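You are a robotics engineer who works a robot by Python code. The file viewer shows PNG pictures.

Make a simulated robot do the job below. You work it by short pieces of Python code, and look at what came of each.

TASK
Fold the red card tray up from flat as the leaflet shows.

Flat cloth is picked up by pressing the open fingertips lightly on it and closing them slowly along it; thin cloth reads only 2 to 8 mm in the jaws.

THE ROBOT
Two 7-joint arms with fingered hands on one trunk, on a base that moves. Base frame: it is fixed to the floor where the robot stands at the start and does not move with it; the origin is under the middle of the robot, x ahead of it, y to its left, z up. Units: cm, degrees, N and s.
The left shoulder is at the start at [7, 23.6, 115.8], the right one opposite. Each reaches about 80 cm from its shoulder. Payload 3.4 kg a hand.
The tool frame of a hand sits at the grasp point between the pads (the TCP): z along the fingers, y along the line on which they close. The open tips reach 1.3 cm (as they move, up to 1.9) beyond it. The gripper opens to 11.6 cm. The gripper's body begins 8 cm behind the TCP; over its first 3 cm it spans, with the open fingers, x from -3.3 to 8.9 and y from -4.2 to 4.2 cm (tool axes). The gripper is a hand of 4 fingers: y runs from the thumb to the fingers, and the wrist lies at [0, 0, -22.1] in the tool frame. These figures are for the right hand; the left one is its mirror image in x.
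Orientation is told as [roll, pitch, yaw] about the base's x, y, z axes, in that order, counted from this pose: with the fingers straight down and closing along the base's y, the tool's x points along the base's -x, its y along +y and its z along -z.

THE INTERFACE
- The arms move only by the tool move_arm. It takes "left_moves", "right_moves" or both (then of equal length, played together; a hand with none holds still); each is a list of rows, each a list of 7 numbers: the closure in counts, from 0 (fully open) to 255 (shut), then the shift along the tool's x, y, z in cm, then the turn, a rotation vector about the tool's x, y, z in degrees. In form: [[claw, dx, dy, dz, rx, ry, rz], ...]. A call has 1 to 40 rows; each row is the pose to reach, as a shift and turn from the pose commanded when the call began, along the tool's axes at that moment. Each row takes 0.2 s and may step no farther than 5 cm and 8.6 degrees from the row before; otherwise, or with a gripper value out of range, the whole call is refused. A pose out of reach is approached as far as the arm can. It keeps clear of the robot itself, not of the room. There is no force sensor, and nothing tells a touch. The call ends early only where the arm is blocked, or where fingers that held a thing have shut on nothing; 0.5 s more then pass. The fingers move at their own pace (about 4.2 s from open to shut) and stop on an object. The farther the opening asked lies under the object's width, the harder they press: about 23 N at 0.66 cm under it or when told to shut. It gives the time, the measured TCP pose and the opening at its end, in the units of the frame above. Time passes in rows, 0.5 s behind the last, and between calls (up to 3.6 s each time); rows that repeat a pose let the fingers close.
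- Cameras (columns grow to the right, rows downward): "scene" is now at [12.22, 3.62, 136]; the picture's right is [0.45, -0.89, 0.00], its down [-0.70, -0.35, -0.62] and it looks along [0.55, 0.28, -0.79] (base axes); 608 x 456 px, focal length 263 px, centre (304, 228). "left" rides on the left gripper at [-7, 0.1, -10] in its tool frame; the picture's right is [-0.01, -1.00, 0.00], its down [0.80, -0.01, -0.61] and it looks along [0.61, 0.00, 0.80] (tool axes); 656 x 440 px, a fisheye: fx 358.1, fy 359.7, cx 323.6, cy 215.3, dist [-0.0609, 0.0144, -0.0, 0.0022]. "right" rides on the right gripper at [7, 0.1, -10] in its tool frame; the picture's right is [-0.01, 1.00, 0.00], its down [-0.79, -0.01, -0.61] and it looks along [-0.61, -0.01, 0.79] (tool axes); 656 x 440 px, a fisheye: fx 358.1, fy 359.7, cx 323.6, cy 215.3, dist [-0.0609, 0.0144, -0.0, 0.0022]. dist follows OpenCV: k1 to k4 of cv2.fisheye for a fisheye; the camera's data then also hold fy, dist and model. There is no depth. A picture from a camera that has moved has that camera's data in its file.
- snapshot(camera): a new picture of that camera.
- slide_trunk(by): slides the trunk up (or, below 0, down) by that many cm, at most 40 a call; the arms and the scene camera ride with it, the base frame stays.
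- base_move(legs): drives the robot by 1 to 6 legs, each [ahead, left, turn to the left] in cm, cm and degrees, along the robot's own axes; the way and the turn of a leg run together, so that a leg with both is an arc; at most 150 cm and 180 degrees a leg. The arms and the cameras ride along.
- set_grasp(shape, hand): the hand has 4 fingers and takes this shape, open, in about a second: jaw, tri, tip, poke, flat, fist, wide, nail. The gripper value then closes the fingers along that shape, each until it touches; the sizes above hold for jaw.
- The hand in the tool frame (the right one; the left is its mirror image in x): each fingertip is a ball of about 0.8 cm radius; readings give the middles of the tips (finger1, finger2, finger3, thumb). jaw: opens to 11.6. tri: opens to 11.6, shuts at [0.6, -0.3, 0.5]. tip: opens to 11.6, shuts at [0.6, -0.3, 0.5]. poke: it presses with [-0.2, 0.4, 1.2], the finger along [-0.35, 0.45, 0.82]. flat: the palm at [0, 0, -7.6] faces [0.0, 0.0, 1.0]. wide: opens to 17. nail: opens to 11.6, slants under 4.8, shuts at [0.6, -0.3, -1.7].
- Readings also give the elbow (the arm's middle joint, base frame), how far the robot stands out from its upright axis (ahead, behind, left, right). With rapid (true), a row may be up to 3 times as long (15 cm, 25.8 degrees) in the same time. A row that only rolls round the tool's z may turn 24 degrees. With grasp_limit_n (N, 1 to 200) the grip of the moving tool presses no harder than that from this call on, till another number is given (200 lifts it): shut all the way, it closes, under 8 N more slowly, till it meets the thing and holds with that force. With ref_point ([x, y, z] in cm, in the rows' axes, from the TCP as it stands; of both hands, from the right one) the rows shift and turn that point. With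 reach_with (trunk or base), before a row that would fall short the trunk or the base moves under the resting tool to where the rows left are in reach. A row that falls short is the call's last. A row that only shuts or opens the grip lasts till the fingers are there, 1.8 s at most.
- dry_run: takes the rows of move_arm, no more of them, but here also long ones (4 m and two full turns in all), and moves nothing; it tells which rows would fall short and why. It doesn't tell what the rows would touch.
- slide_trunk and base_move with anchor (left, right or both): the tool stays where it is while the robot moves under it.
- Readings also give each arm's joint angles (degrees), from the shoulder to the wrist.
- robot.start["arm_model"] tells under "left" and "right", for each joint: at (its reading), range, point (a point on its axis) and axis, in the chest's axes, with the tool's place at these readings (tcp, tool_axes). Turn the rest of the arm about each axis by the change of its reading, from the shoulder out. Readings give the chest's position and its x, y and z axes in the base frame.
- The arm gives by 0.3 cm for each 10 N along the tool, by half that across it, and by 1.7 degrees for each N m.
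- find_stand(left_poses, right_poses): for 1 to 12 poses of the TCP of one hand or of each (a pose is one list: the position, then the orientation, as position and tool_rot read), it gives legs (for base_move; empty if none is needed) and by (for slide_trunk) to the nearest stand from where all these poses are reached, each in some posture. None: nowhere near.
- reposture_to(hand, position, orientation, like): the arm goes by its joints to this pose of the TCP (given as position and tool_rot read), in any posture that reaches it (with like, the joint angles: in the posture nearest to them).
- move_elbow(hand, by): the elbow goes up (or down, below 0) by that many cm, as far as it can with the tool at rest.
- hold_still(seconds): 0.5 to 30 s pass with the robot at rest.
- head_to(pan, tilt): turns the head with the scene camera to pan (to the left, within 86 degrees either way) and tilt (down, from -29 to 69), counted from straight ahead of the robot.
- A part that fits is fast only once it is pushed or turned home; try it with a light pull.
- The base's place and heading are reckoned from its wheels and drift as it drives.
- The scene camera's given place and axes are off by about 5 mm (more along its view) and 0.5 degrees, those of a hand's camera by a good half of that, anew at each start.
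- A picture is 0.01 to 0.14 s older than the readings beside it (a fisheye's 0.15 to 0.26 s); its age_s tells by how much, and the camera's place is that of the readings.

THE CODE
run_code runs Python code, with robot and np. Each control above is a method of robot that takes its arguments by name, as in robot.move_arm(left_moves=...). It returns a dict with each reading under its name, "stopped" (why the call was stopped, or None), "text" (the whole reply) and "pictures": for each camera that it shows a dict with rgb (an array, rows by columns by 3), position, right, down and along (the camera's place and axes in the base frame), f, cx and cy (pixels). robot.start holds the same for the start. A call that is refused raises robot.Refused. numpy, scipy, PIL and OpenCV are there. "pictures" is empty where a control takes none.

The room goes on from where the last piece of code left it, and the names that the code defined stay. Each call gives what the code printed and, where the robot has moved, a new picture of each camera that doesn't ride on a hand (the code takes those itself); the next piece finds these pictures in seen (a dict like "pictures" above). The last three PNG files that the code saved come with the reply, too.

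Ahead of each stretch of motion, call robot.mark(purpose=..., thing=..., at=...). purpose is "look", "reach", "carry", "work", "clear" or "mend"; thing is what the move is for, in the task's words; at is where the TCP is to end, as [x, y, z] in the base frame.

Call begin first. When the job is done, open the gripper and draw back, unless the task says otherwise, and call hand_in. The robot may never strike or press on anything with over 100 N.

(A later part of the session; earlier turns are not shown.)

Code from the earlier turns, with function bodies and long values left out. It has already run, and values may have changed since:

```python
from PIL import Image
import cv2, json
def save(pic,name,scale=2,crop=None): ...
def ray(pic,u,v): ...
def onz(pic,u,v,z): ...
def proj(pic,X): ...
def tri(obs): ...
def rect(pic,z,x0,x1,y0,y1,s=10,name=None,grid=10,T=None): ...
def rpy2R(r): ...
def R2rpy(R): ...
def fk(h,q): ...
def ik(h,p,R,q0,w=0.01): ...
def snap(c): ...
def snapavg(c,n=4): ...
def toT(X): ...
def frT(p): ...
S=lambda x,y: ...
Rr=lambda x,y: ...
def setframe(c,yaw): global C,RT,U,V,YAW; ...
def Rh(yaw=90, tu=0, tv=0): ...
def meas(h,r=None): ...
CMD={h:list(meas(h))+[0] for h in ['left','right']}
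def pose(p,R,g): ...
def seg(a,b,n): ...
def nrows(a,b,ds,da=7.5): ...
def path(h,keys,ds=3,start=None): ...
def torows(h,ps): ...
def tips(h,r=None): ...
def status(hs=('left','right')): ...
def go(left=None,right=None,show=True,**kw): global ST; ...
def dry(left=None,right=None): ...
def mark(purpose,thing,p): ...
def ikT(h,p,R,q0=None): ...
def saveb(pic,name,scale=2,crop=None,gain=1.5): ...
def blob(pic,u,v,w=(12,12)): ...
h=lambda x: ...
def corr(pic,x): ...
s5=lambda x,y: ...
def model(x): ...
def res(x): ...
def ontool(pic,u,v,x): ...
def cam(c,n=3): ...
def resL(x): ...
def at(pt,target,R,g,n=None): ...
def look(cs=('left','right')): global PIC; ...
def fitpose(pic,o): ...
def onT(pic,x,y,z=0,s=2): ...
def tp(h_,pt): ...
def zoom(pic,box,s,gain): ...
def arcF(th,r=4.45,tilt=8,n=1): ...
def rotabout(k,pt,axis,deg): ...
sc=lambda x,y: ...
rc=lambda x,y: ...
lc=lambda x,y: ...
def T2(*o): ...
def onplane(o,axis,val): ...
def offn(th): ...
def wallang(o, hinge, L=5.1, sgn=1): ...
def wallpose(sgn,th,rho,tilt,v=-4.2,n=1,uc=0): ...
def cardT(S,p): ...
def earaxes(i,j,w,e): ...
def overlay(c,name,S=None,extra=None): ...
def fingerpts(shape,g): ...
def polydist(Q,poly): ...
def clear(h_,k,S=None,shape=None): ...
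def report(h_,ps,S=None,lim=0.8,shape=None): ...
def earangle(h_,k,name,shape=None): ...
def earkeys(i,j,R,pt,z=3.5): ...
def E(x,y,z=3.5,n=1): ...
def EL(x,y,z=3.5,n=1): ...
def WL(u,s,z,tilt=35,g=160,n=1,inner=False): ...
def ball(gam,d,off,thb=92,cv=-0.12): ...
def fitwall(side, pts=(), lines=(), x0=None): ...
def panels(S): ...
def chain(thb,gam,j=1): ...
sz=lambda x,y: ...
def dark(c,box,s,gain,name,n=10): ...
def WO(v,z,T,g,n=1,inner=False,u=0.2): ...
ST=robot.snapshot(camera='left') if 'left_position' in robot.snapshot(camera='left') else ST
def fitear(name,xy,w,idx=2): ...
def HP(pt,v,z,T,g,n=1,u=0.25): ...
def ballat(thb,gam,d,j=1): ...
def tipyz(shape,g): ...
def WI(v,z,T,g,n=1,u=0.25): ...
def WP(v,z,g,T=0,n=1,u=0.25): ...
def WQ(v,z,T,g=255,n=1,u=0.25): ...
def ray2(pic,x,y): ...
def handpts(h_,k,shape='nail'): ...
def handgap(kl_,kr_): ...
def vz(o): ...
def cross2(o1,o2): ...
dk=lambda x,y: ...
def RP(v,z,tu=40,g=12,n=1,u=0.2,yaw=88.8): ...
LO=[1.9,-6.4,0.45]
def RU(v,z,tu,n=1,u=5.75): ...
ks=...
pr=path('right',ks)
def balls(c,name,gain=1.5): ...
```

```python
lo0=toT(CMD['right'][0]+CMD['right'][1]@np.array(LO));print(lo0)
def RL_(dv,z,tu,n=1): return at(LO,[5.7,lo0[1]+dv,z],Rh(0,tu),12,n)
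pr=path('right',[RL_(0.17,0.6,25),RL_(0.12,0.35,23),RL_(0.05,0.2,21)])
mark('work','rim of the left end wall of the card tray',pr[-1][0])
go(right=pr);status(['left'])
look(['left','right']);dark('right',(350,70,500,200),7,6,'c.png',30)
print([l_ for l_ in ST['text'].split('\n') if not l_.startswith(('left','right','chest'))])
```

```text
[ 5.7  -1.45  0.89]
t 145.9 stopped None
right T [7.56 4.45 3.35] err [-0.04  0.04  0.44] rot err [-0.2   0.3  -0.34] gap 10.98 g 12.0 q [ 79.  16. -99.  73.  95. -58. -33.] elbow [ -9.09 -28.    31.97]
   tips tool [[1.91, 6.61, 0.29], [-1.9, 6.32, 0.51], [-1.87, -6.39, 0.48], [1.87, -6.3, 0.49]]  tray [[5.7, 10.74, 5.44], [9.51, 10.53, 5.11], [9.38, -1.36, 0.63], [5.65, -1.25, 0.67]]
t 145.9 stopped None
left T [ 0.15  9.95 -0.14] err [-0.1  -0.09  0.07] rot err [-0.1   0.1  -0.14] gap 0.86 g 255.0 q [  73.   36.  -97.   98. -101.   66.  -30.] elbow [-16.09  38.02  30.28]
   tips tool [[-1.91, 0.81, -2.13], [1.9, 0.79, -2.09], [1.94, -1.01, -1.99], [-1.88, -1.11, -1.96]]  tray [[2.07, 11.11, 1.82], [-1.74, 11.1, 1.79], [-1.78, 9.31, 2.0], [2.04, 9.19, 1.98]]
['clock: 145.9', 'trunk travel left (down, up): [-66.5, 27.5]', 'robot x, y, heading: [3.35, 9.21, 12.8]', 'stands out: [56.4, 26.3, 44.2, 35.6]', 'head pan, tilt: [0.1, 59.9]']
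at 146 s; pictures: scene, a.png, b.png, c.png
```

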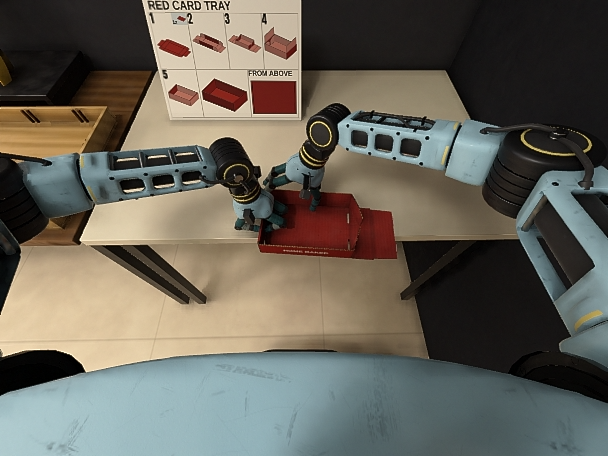

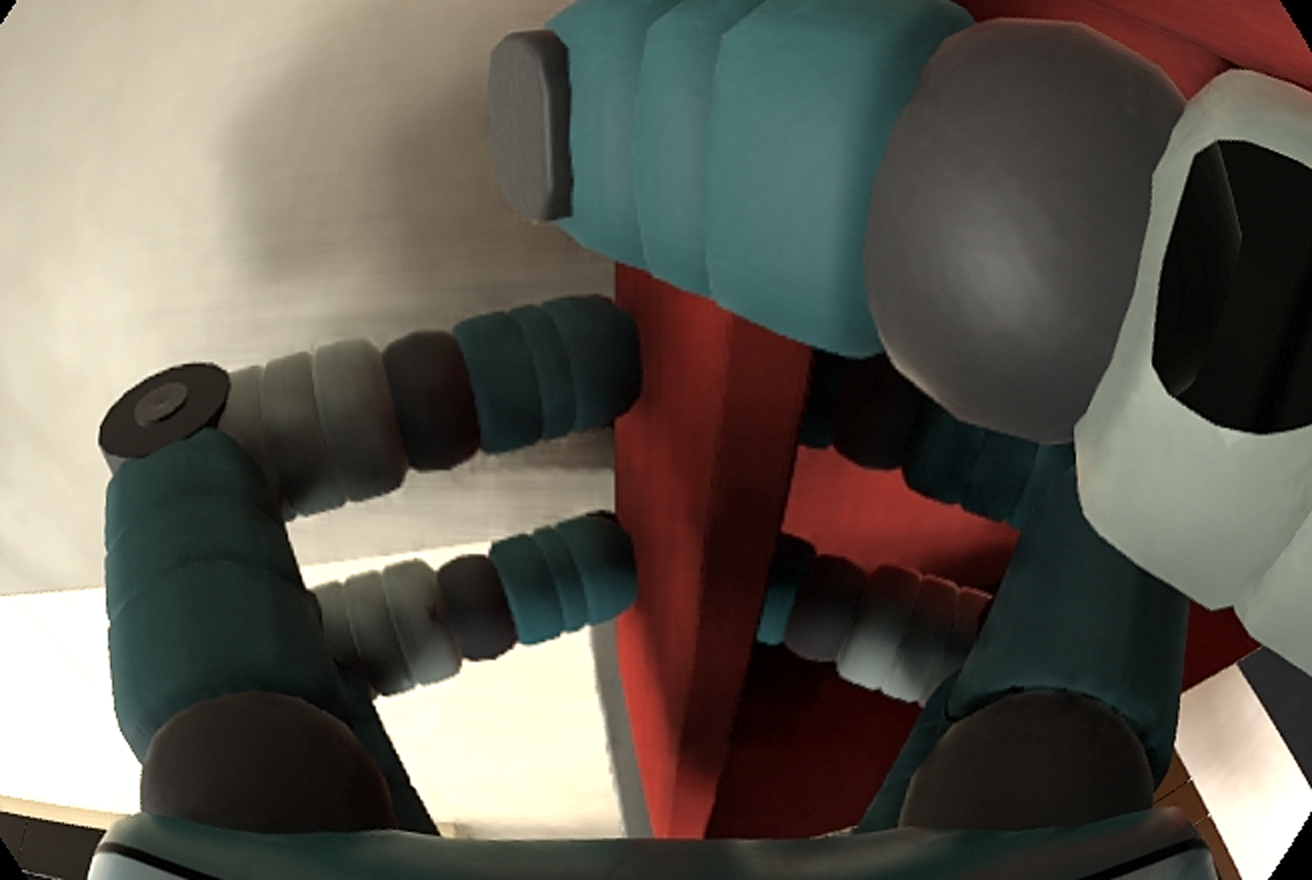

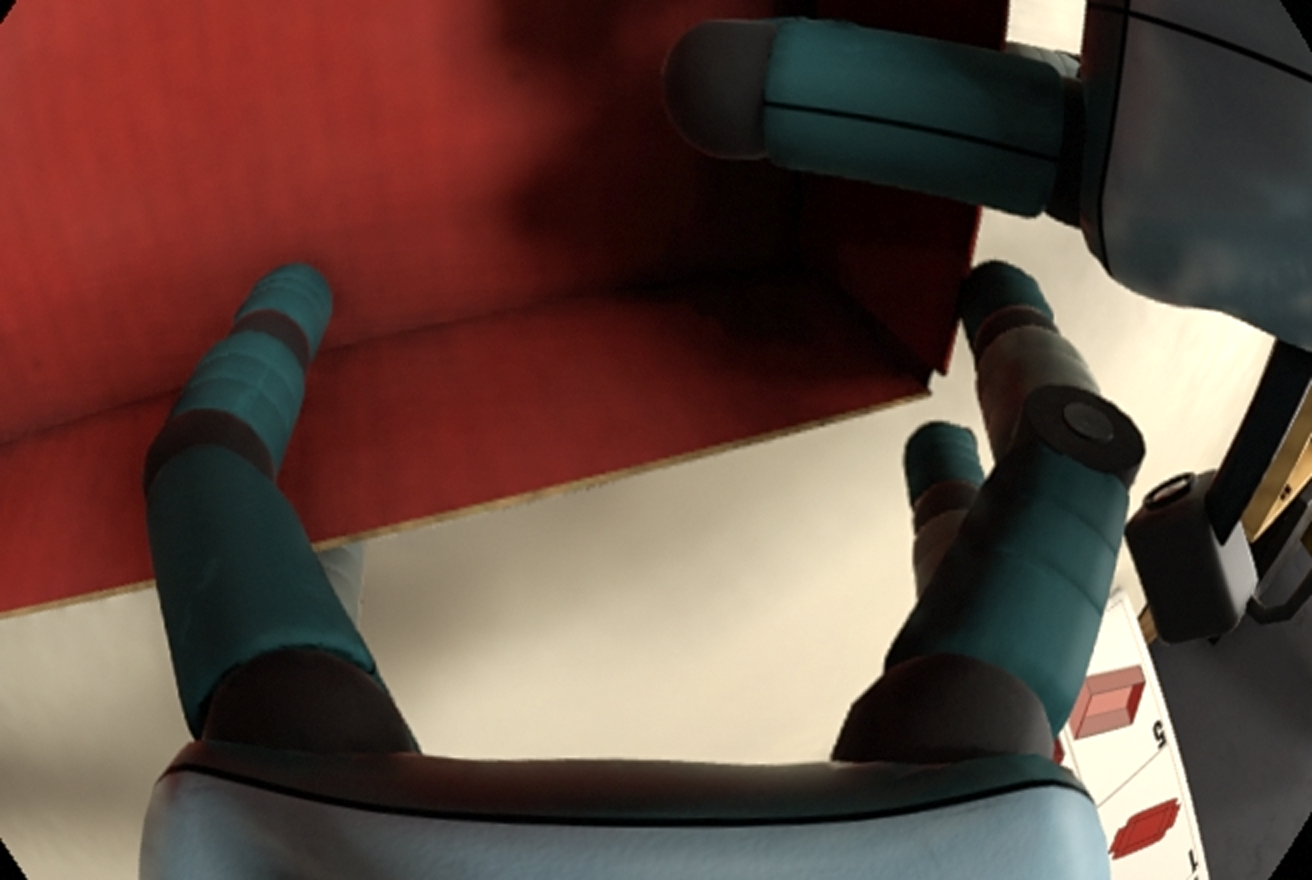

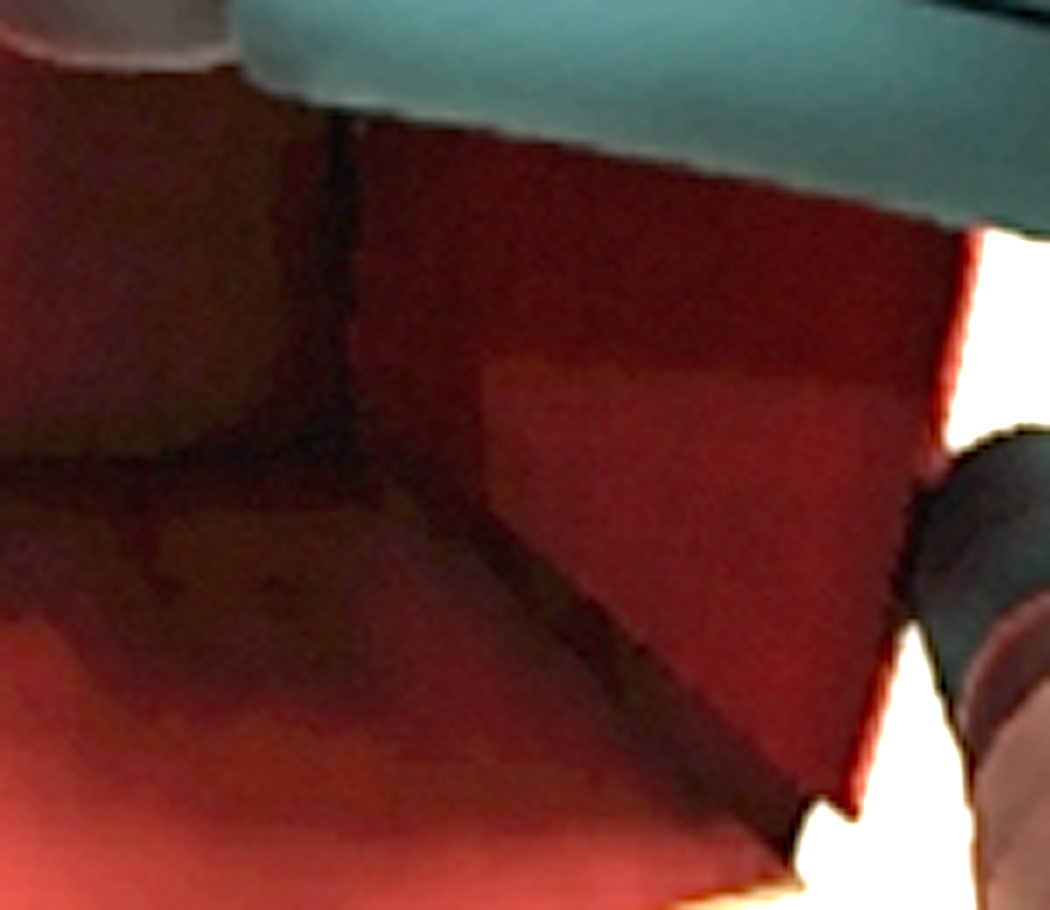

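```python
print('B',cross2(lc(811,350),rc(977,235)))
pr=path('right',[RL_(-0.25,0.3,21),RL_(-0.55,0.25,20.5),RL_(-0.7,0.05,20)])
mark('work','rim of the left end wall of the card tray',pr[-1][0])
go(right=pr);status(['left'])
look(['left','right']);dark('right',(350,70,510,210),7,6,'c.png',30)
```

```text
B [9.75 5.36]
t 147.1 stopped None
right T [7.65 3.93 3.28] err [0.05 0.22 0.62] rot err [ 0.    0.1  -0.54] gap 11.25 g 12.0 q [ 80.  17. -99.  74.  95. -58. -33.] elbow [ -8.93 -27.98  31.96]
   tips tool [[1.85, 6.98, 0.29], [-1.9, 6.32, 0.51], [-1.87, -6.39, 0.48], [1.8, -6.07, 0.59]]  tray [[5.86, 10.6, 5.4], [9.61, 10.02, 4.96], [9.46, -1.93, 0.64], [5.79, -1.56, 0.66]]
t 147.1 stopped None
left T [ 0.15  9.96 -0.12] err [-0.1  -0.08  0.09] rot err [-0.1   0.1  -0.14] gap 0.85 g 255.0 q [  73.   36.  -97.   98. -101.   66.  -30.] elbow [-16.09  38.02  30.28]
   tips tool [[-1.91, 0.81, -2.13], [1.9, 0.79, -2.09], [1.97, -1.08, -1.94], [-1.88, -1.11, -1.96]]  tray [[2.06, 11.12, 1.84], [-1.75, 11.11, 1.81], [-1.82, 9.24, 1.99], [2.03, 9.2, 2.0]]
at 147 s; pictures: scene, a.png, b.png, c.png
```

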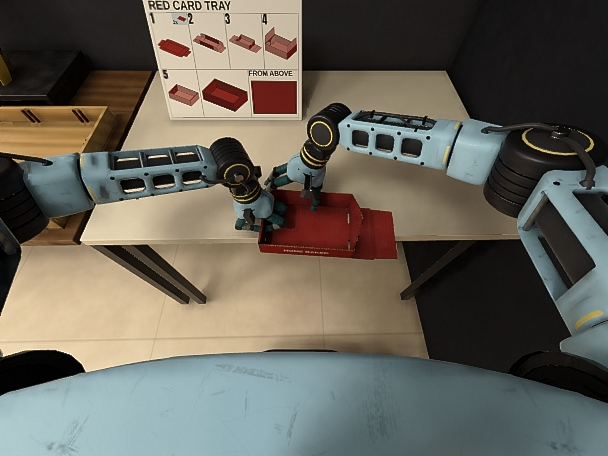

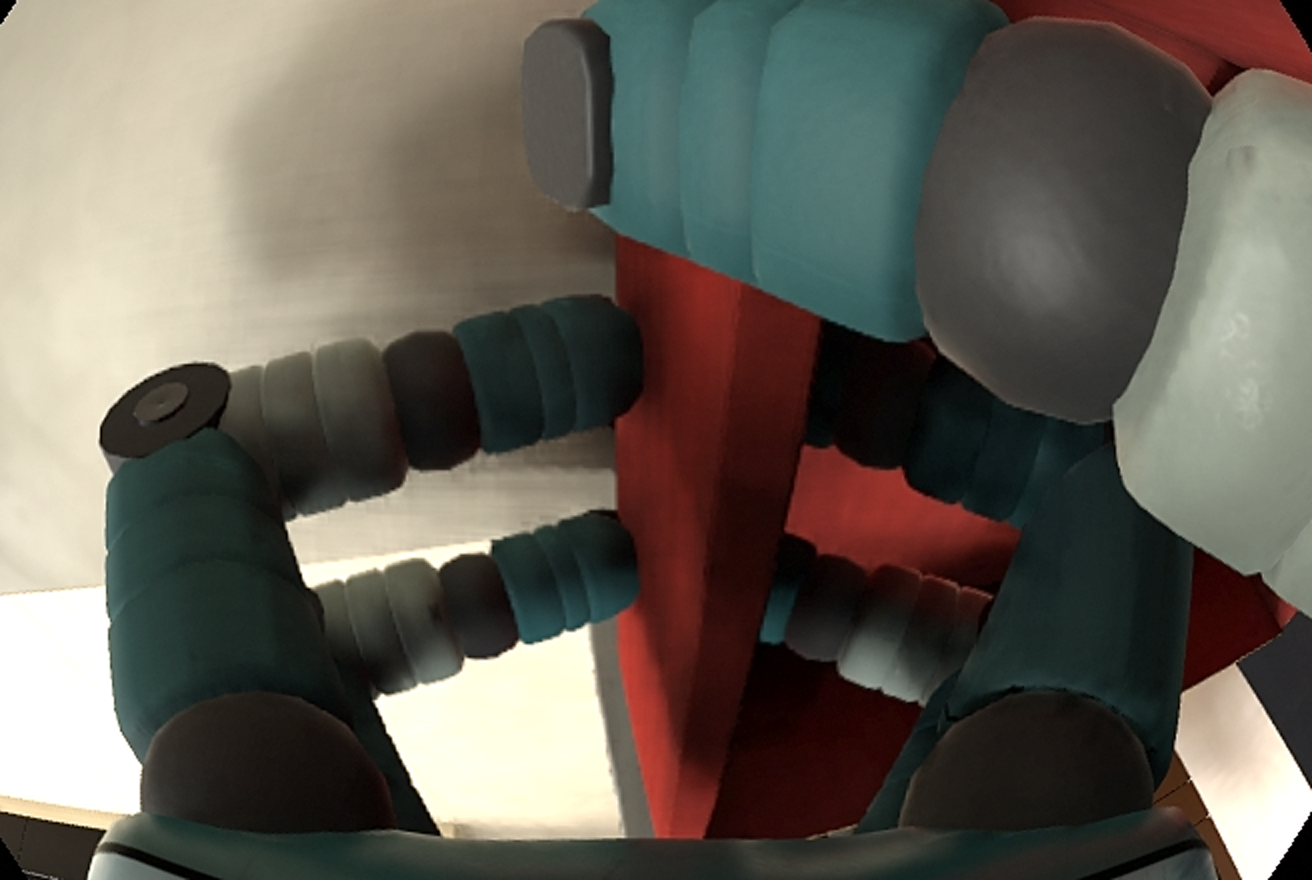

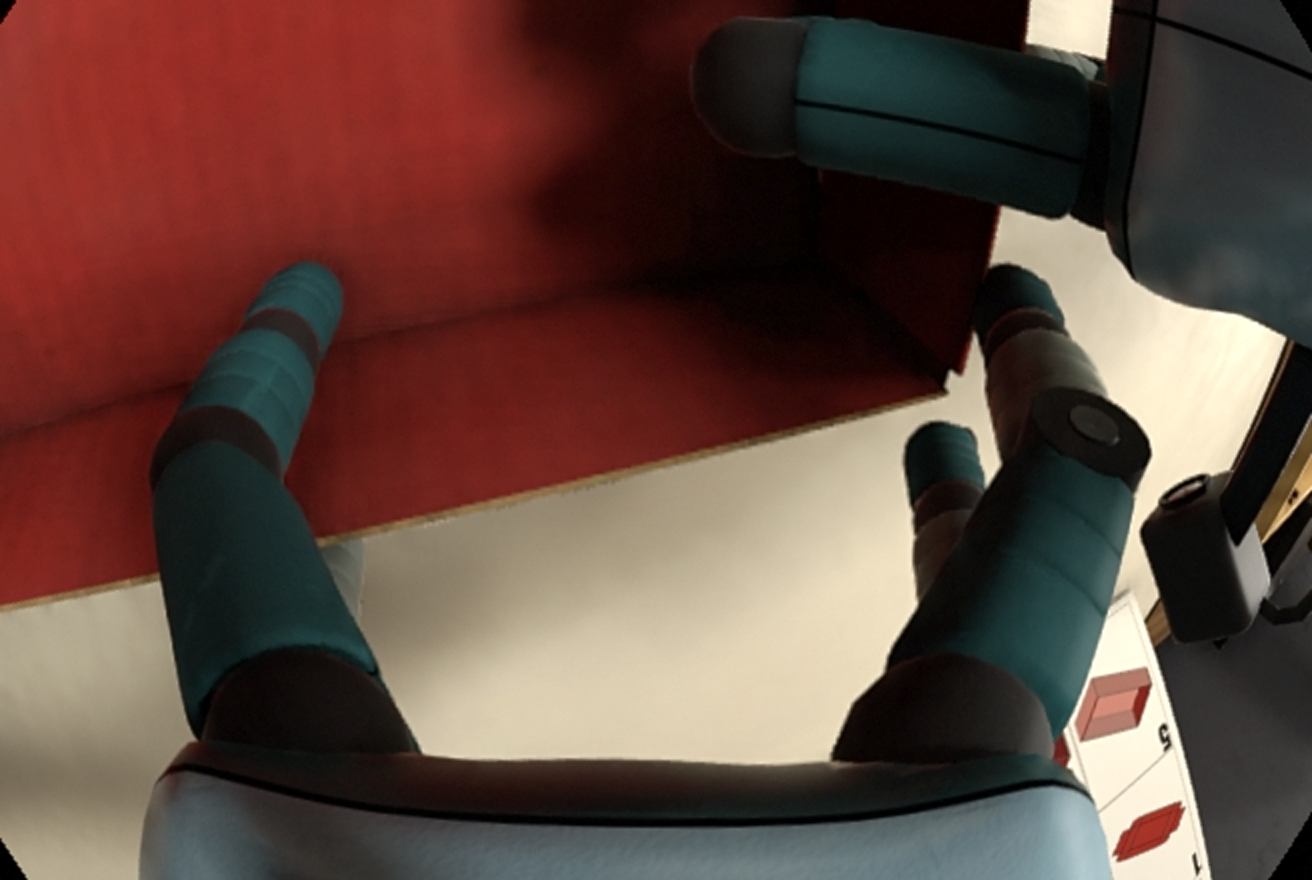

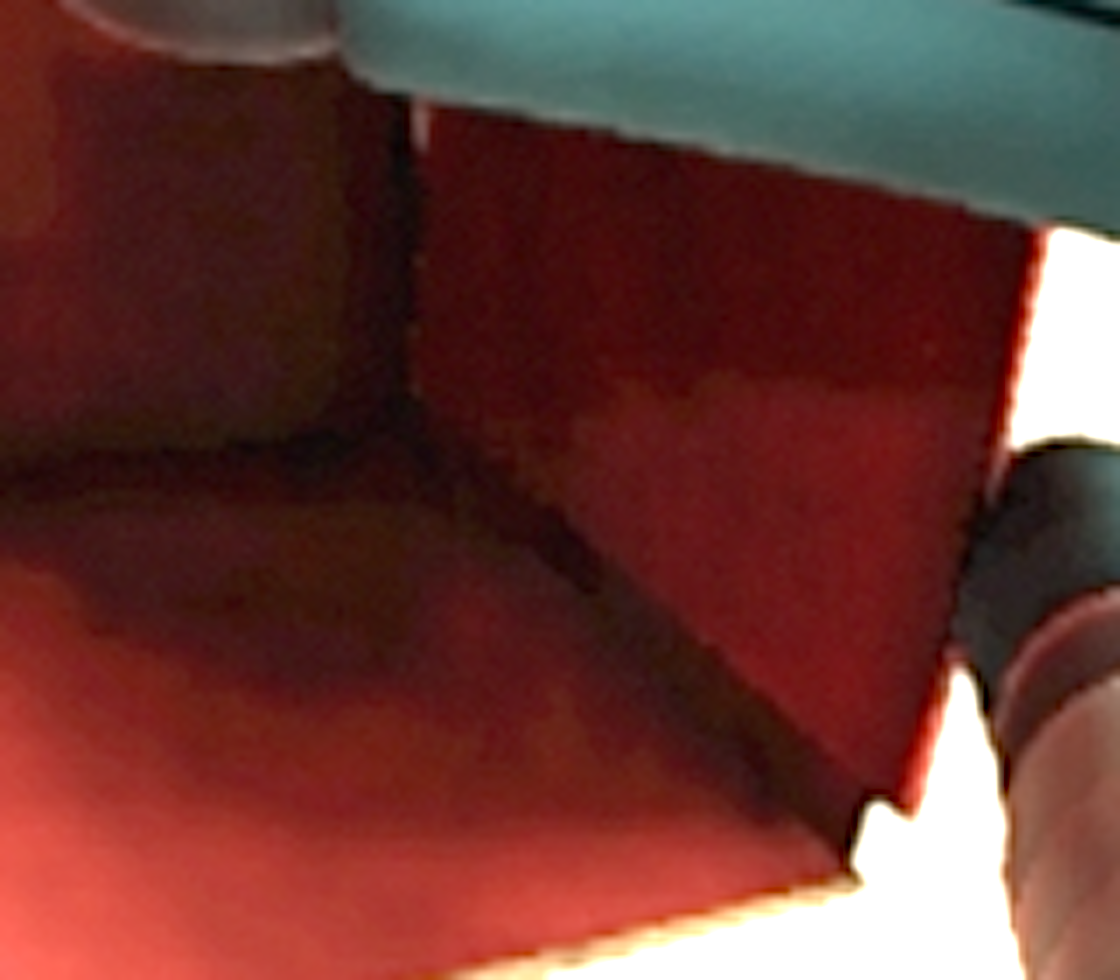

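```python
print('B',cross2(lc(818,330),rc(997,220)),'ball',T2(lc(700,118),rc(1017,303)))
pr=path('right',[RU(9.9,5.4,22.3,u=5.7),RU(9.92,5.95,24,u=5.7)])
mark('mend','rim of the left end wall of the card tray',pr[-1][0])
go(right=pr);status(['left'])
look([]);balls('left','a.png');balls('right','b.png')
```

```text
B [9.76 5.41] ball (array([ 5.78, 10.63,  5.57]), 0.01)
t 148.7 stopped None
right T [7.56 3.74 3.88] err [-0.04 -0.15  0.13] rot err [-0.1   0.   -0.14] gap 11.06 g 12.0 q [ 78.  20. -98.  77.  95. -56. -34.] elbow [ -9.46 -29.51  31.84]
   tips tool [[1.93, 6.41, 0.5], [-1.88, 6.32, 0.54], [-1.92, -6.29, 0.47], [1.9, -6.3, 0.49]]  tray [[5.65, 9.81, 6.02], [9.46, 9.73, 5.95], [9.47, -1.83, 0.91], [5.65, -1.82, 0.88]]
t 148.7 stopped None
left T [ 0.18  9.94 -0.14] err [-0.07 -0.09  0.07] rot err [-0.1   0.1  -0.24] gap 0.85 g 255.0 q [  73.   36.  -97.   98. -101.   66.  -30.] elbow [-15.85  38.17  30.45]
   tips tool [[-1.86, 0.73, -2.09], [1.9, 0.79, -2.09], [1.85, -0.99, -1.94], [-1.88, -1.11, -1.96]]  tray [[2.05, 11.02, 1.79], [-1.71, 11.09, 1.79], [-1.67, 9.31, 1.95], [2.06, 9.18, 1.98]]
at 149 s; pictures: scene, a.png, b.png
```

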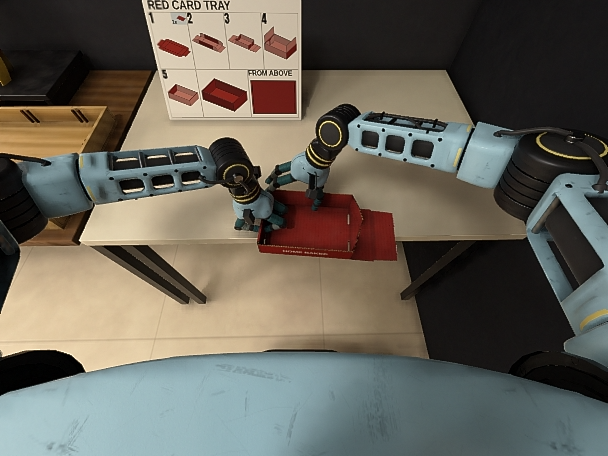

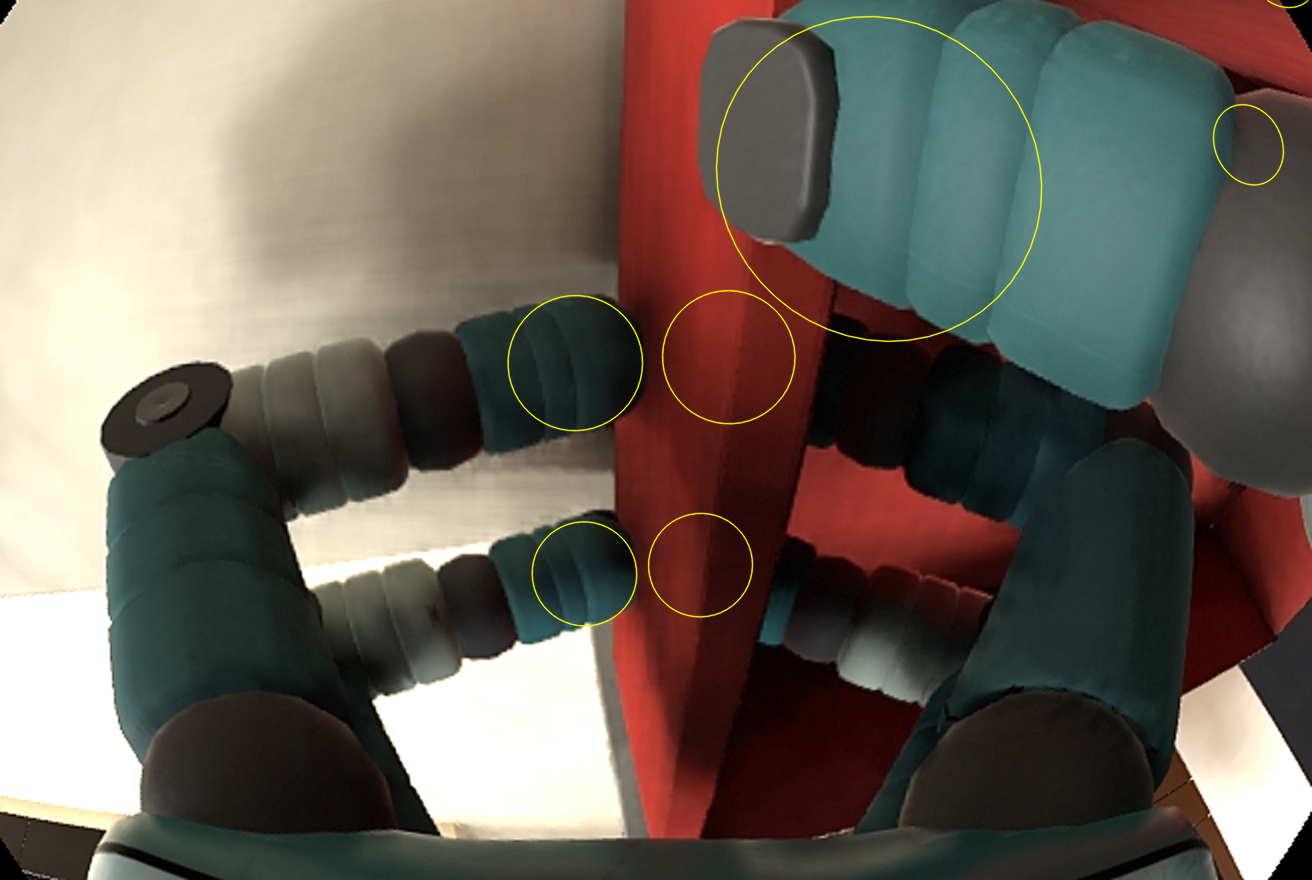

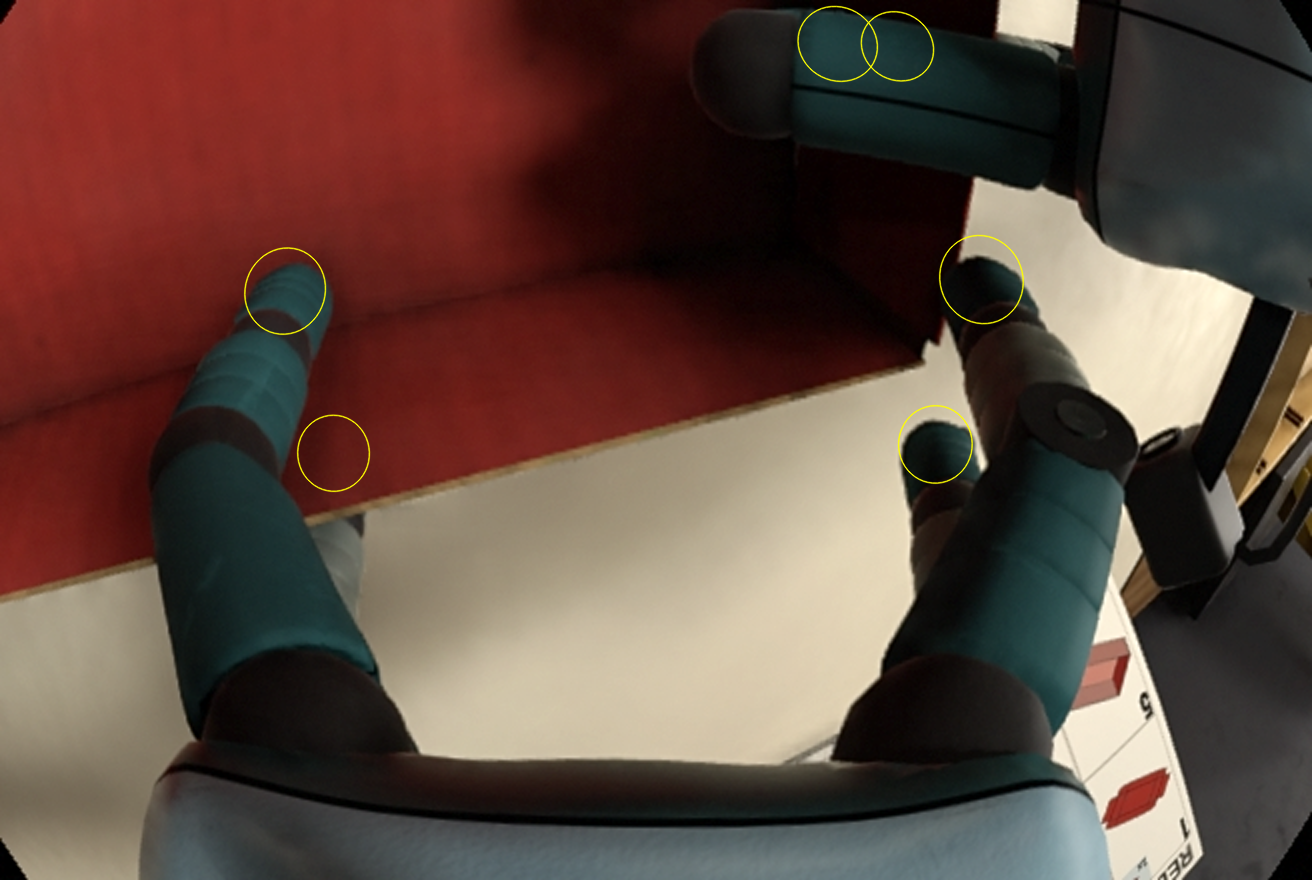

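```python
pr=path('right',[RU(9.62,5.9,24,u=5.6),RU(9.62,5.3,22.3,u=5.6),RU(9.6,4.75,20.8,u=5.6),RU(9.55,4.4,19.8,u=5.6)])
mark('work','rim of the left end wall of the card tray',pr[-1][0])
go(right=pr);status(['left'])
look(['left','right']);dark('right',(350,70,510,210),7,6,'c.png',30)
print([l_ for l_ in ST['text'].split('\n') if not l_.startswith(('left','right','chest'))])
```

```text
t 150.0 stopped None
right T [7.57 3.48 3.36] err [0.07 0.11 0.71] rot err [ 0.7   0.4  -0.24] gap 11.0 g 12.0 q [ 79.  18. -99.  75.  94. -58. -33.] elbow [ -9.26 -28.69  32.14]
   tips tool [[2.0, 7.13, 0.09], [-1.88, 6.32, 0.54], [-1.92, -6.29, 0.47], [1.8, -6.25, 0.44]]  tray [[5.61, 10.2, 5.79], [9.49, 9.59, 5.06], [9.45, -2.25, 0.71], [5.73, -2.21, 0.78]]
t 150.0 stopped None
left T [ 0.15  9.95 -0.14] err [-0.1  -0.09  0.07] rot err [-0.1   0.1  -0.14] gap 0.85 g 255.0 q [  73.   36.  -97.   98. -101.   66.  -30.] elbow [-16.22  38.25  30.24]
   tips tool [[-1.88, 0.79, -2.15], [1.9, 0.79, -2.09], [1.85, -0.99, -1.94], [-1.88, -1.11, -1.96]]  tray [[2.04, 11.1, 1.84], [-1.74, 11.1, 1.79], [-1.69, 9.32, 1.95], [2.04, 9.19, 1.98]]
['clock: 150.0', 'trunk travel left (down, up): [-66.5, 27.5]', 'robot x, y, heading: [3.35, 9.21, 12.8]', 'stands out: [56.4, 26.3, 44.2, 36.3]', 'head pan, tilt: [0.1, 59.9]']
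at 150 s; pictures: scene, a.png, b.png, c.png
```

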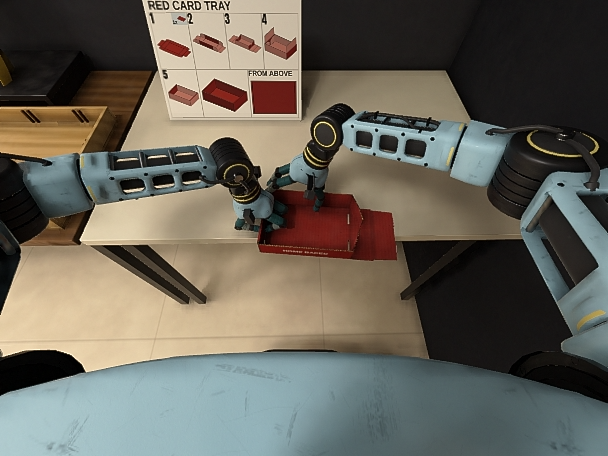

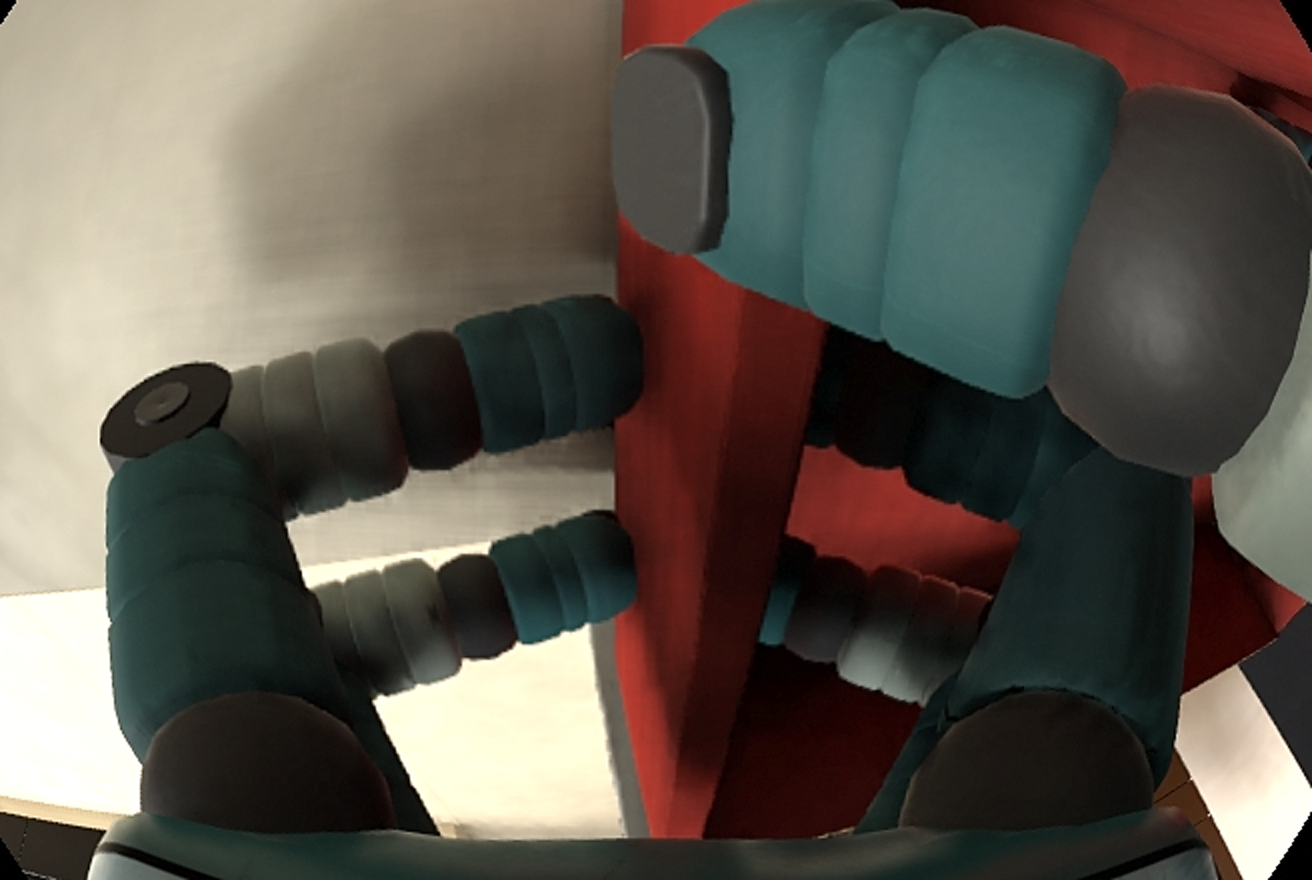

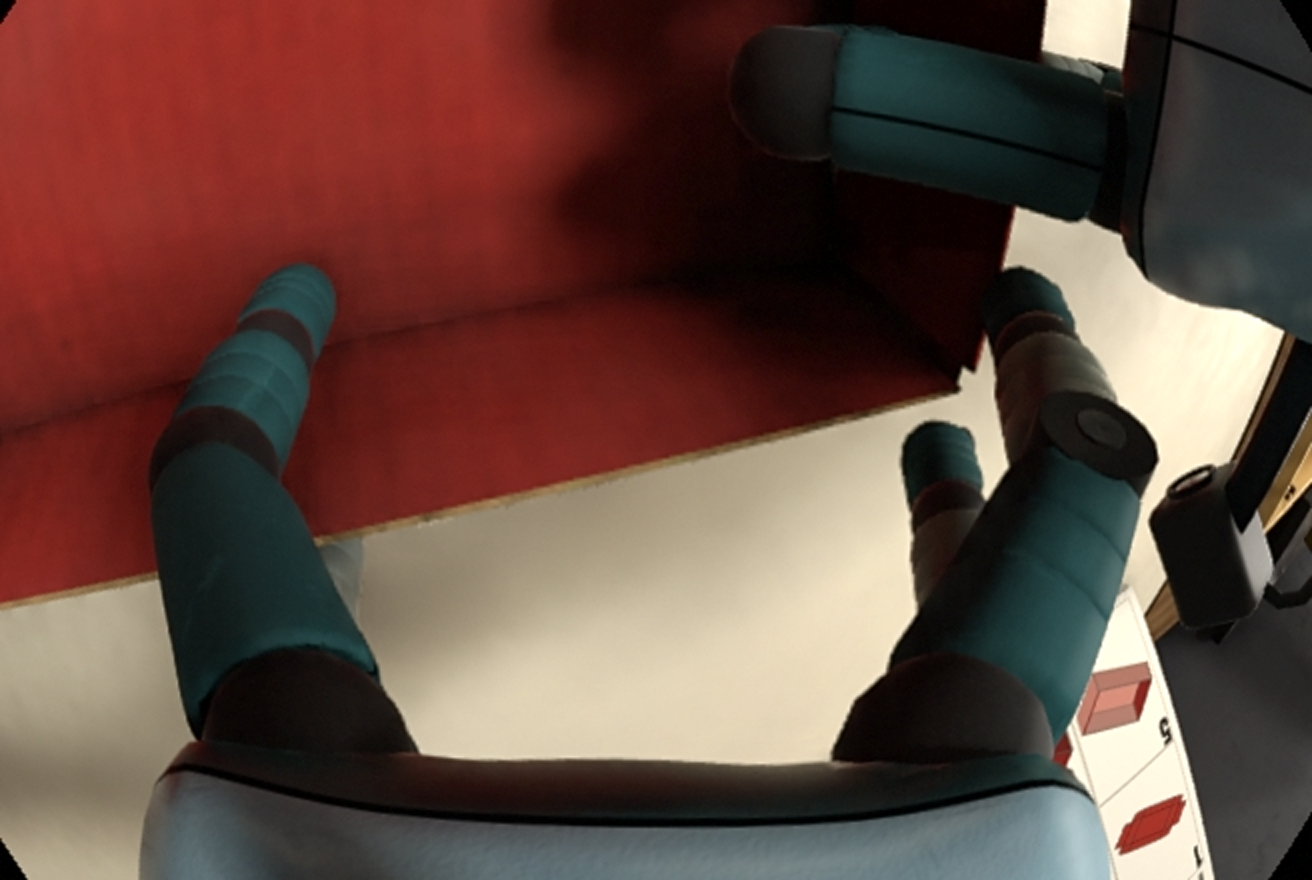

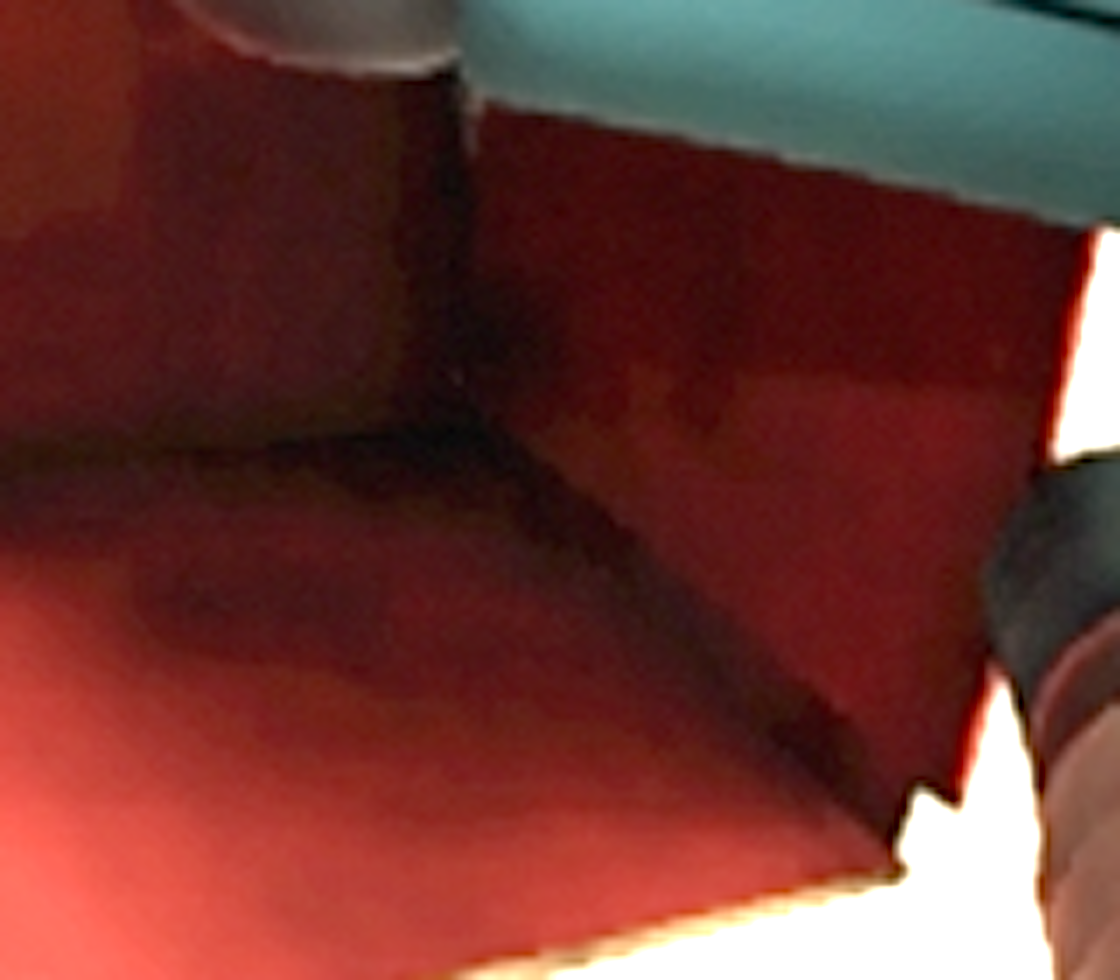

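```python
dark('right',(455,160,515,210),16,2,'a.png',20)
k_=list(CMD['left']);k_[2]=190
mark('work','left inner wall of the card tray',k_[0])
go(left=[k_]);status(['right'])
look([]);dark('right',(455,160,515,210),16,2,'b.png',20);dark('right',(350,70,510,210),7,6,'c.png',30)
```

```text
t 151.6 stopped None
left T [ 0.18  9.95 -0.2 ] err [-0.07 -0.08  0.01] rot err [-0.2   0.   -0.14] gap 2.98 g 190 q [  73.   36.  -97.   98. -102.   66.  -30.] elbow [-15.97  37.88  30.1 ]
   tips tool [[-1.89, 2.2, -1.85], [1.93, 2.13, -1.81], [1.93, -2.32, -1.66], [-1.96, -2.26, -1.66]]  tray [[2.08, 12.44, 1.23], [-1.74, 12.37, 1.21], [-1.75, 7.97, 1.85], [2.14, 8.02, 1.84]]
t 151.6 stopped None
right T [7.52 3.71 3.5 ] err [0.02 0.33 0.85] rot err [ 1.4   0.39 -0.44] gap 11.18 g 12.0 q [ 79.  18. -98.  75.  95. -58. -33.] elbow [ -9.27 -28.68  31.9 ]
   tips tool [[1.92, 6.71, 0.23], [-1.88, 6.32, 0.54], [-1.92, -6.29, 0.47], [1.89, -6.47, 0.52]]  tray [[5.66, 10.06, 5.73], [9.45, 9.78, 5.27], [9.37, -2.0, 0.78], [5.56, -2.12, 0.69]]
at 152 s; pictures: scene, a.png, b.png, c.png
```

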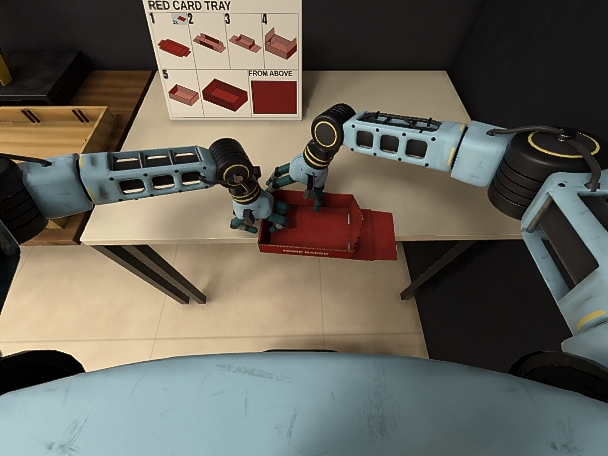

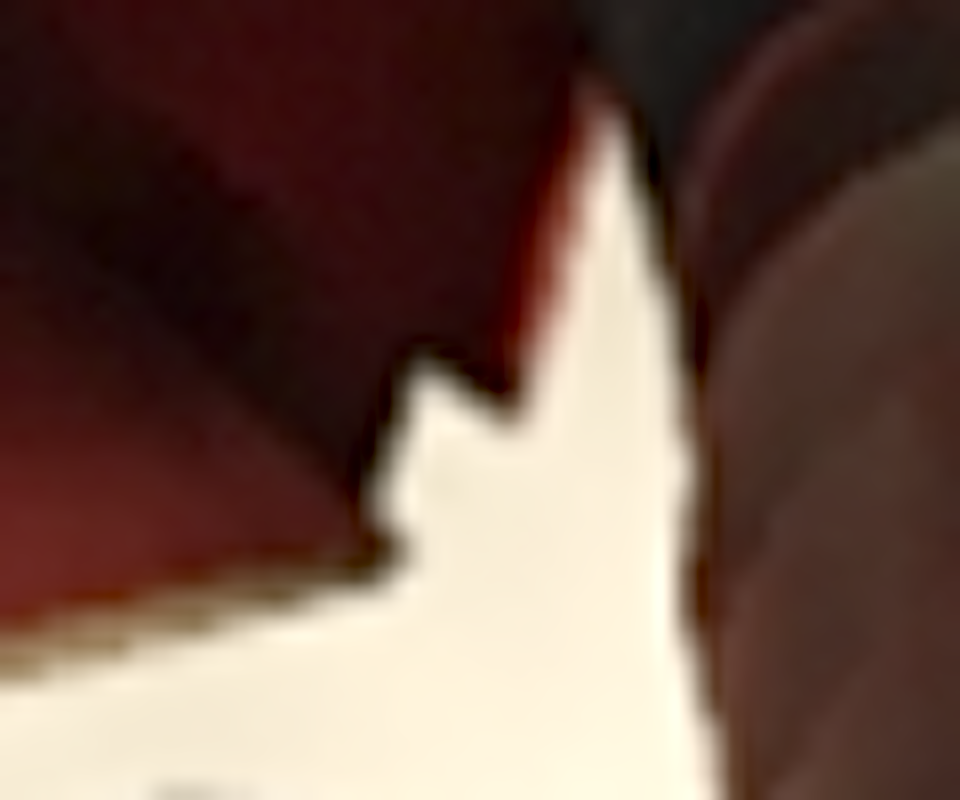

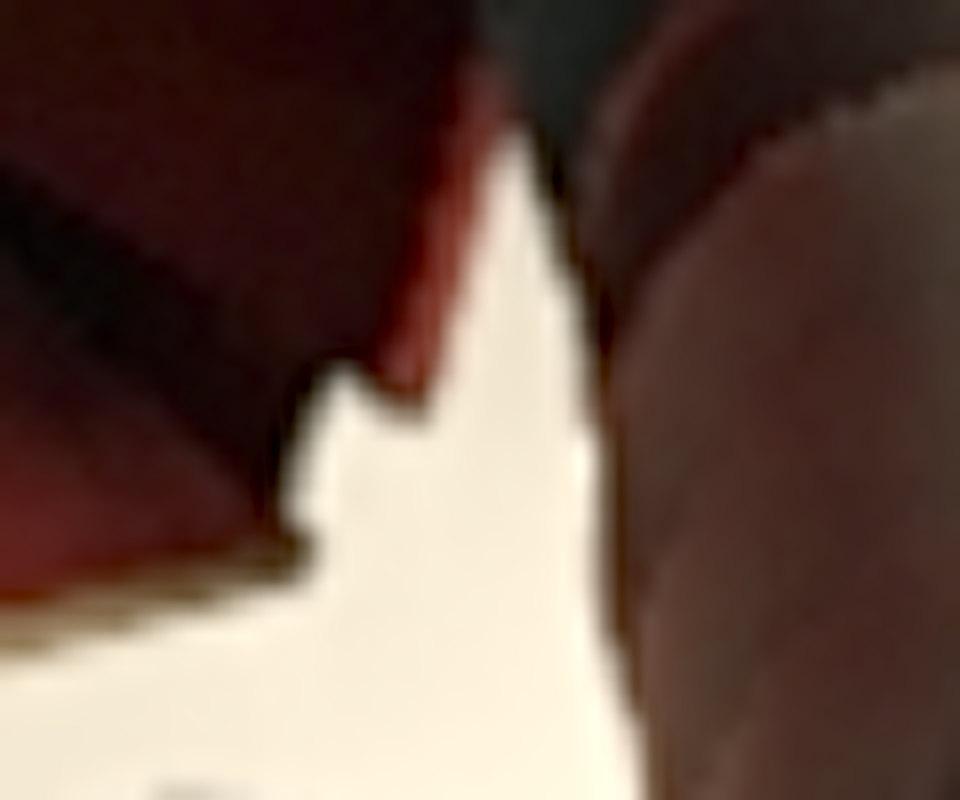

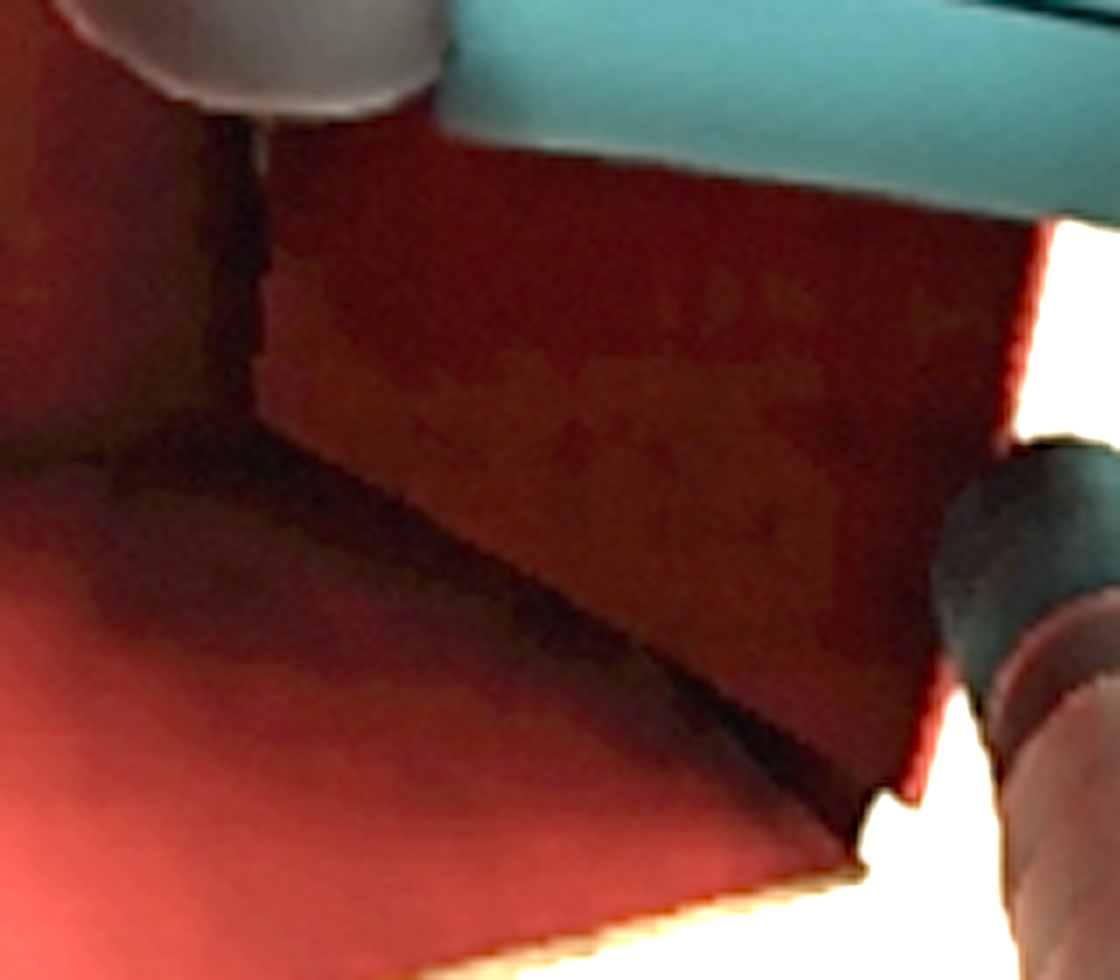

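```python
k_=list(CMD['left']);k_[2]=255
mark('work','left inner wall of the card tray',k_[0])
go(left=[k_],grasp_limit_n=14);status(['right'])
look(['left']);dark('right',(455,160,515,210),16,2,'b.png',20);dark('right',(350,70,510,210),7,6,'c.png',30)
print([l_ for l_ in ST['text'].split('\n') if not l_.startswith(('left','right','chest'))])
```

```text
t 153.7 stopped None
left T [ 0.17  9.96 -0.23] err [-0.08 -0.07 -0.02] rot err [-0.1   0.   -0.24] gap 1.17 g 255 q [  73.   36.  -97.   98. -101.   66.  -30.] elbow [-16.1   37.94  30.34]
   tips tool [[-1.93, 0.12, -2.05], [1.85, 0.3, -1.97], [1.88, -1.5, -1.82], [-1.86, -1.66, -1.94]]  tray [[2.1, 10.43, 1.77], [-1.68, 10.61, 1.66], [-1.72, 8.82, 1.83], [2.02, 8.66, 1.97]]
t 153.7 stopped None
right T [7.42 3.81 3.63] err [-0.08  0.44  0.98] rot err [ 2.4   0.49 -0.45] gap 11.08 g 12.0 q [ 78.  19. -98.  75.  95. -57. -34.] elbow [ -9.28 -29.    31.79]
   tips tool [[1.96, 6.27, 0.51], [-1.88, 6.32, 0.54], [-1.92, -6.29, 0.47], [1.89, -6.27, 0.51]]  tray [[5.52, 9.83, 5.55], [9.37, 9.86, 5.51], [9.27, -1.85, 0.81], [5.46, -1.78, 0.81]]
['clock: 153.7', 'trunk travel left (down, up): [-66.5, 27.5]', 'robot x, y, heading: [3.35, 9.21, 12.8]', 'stands out: [56.4, 26.3, 44.3, 36.5]', 'head pan, tilt: [0.1, 59.9]']
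at 154 s; pictures: scene, a.png, b.png, c.png
```

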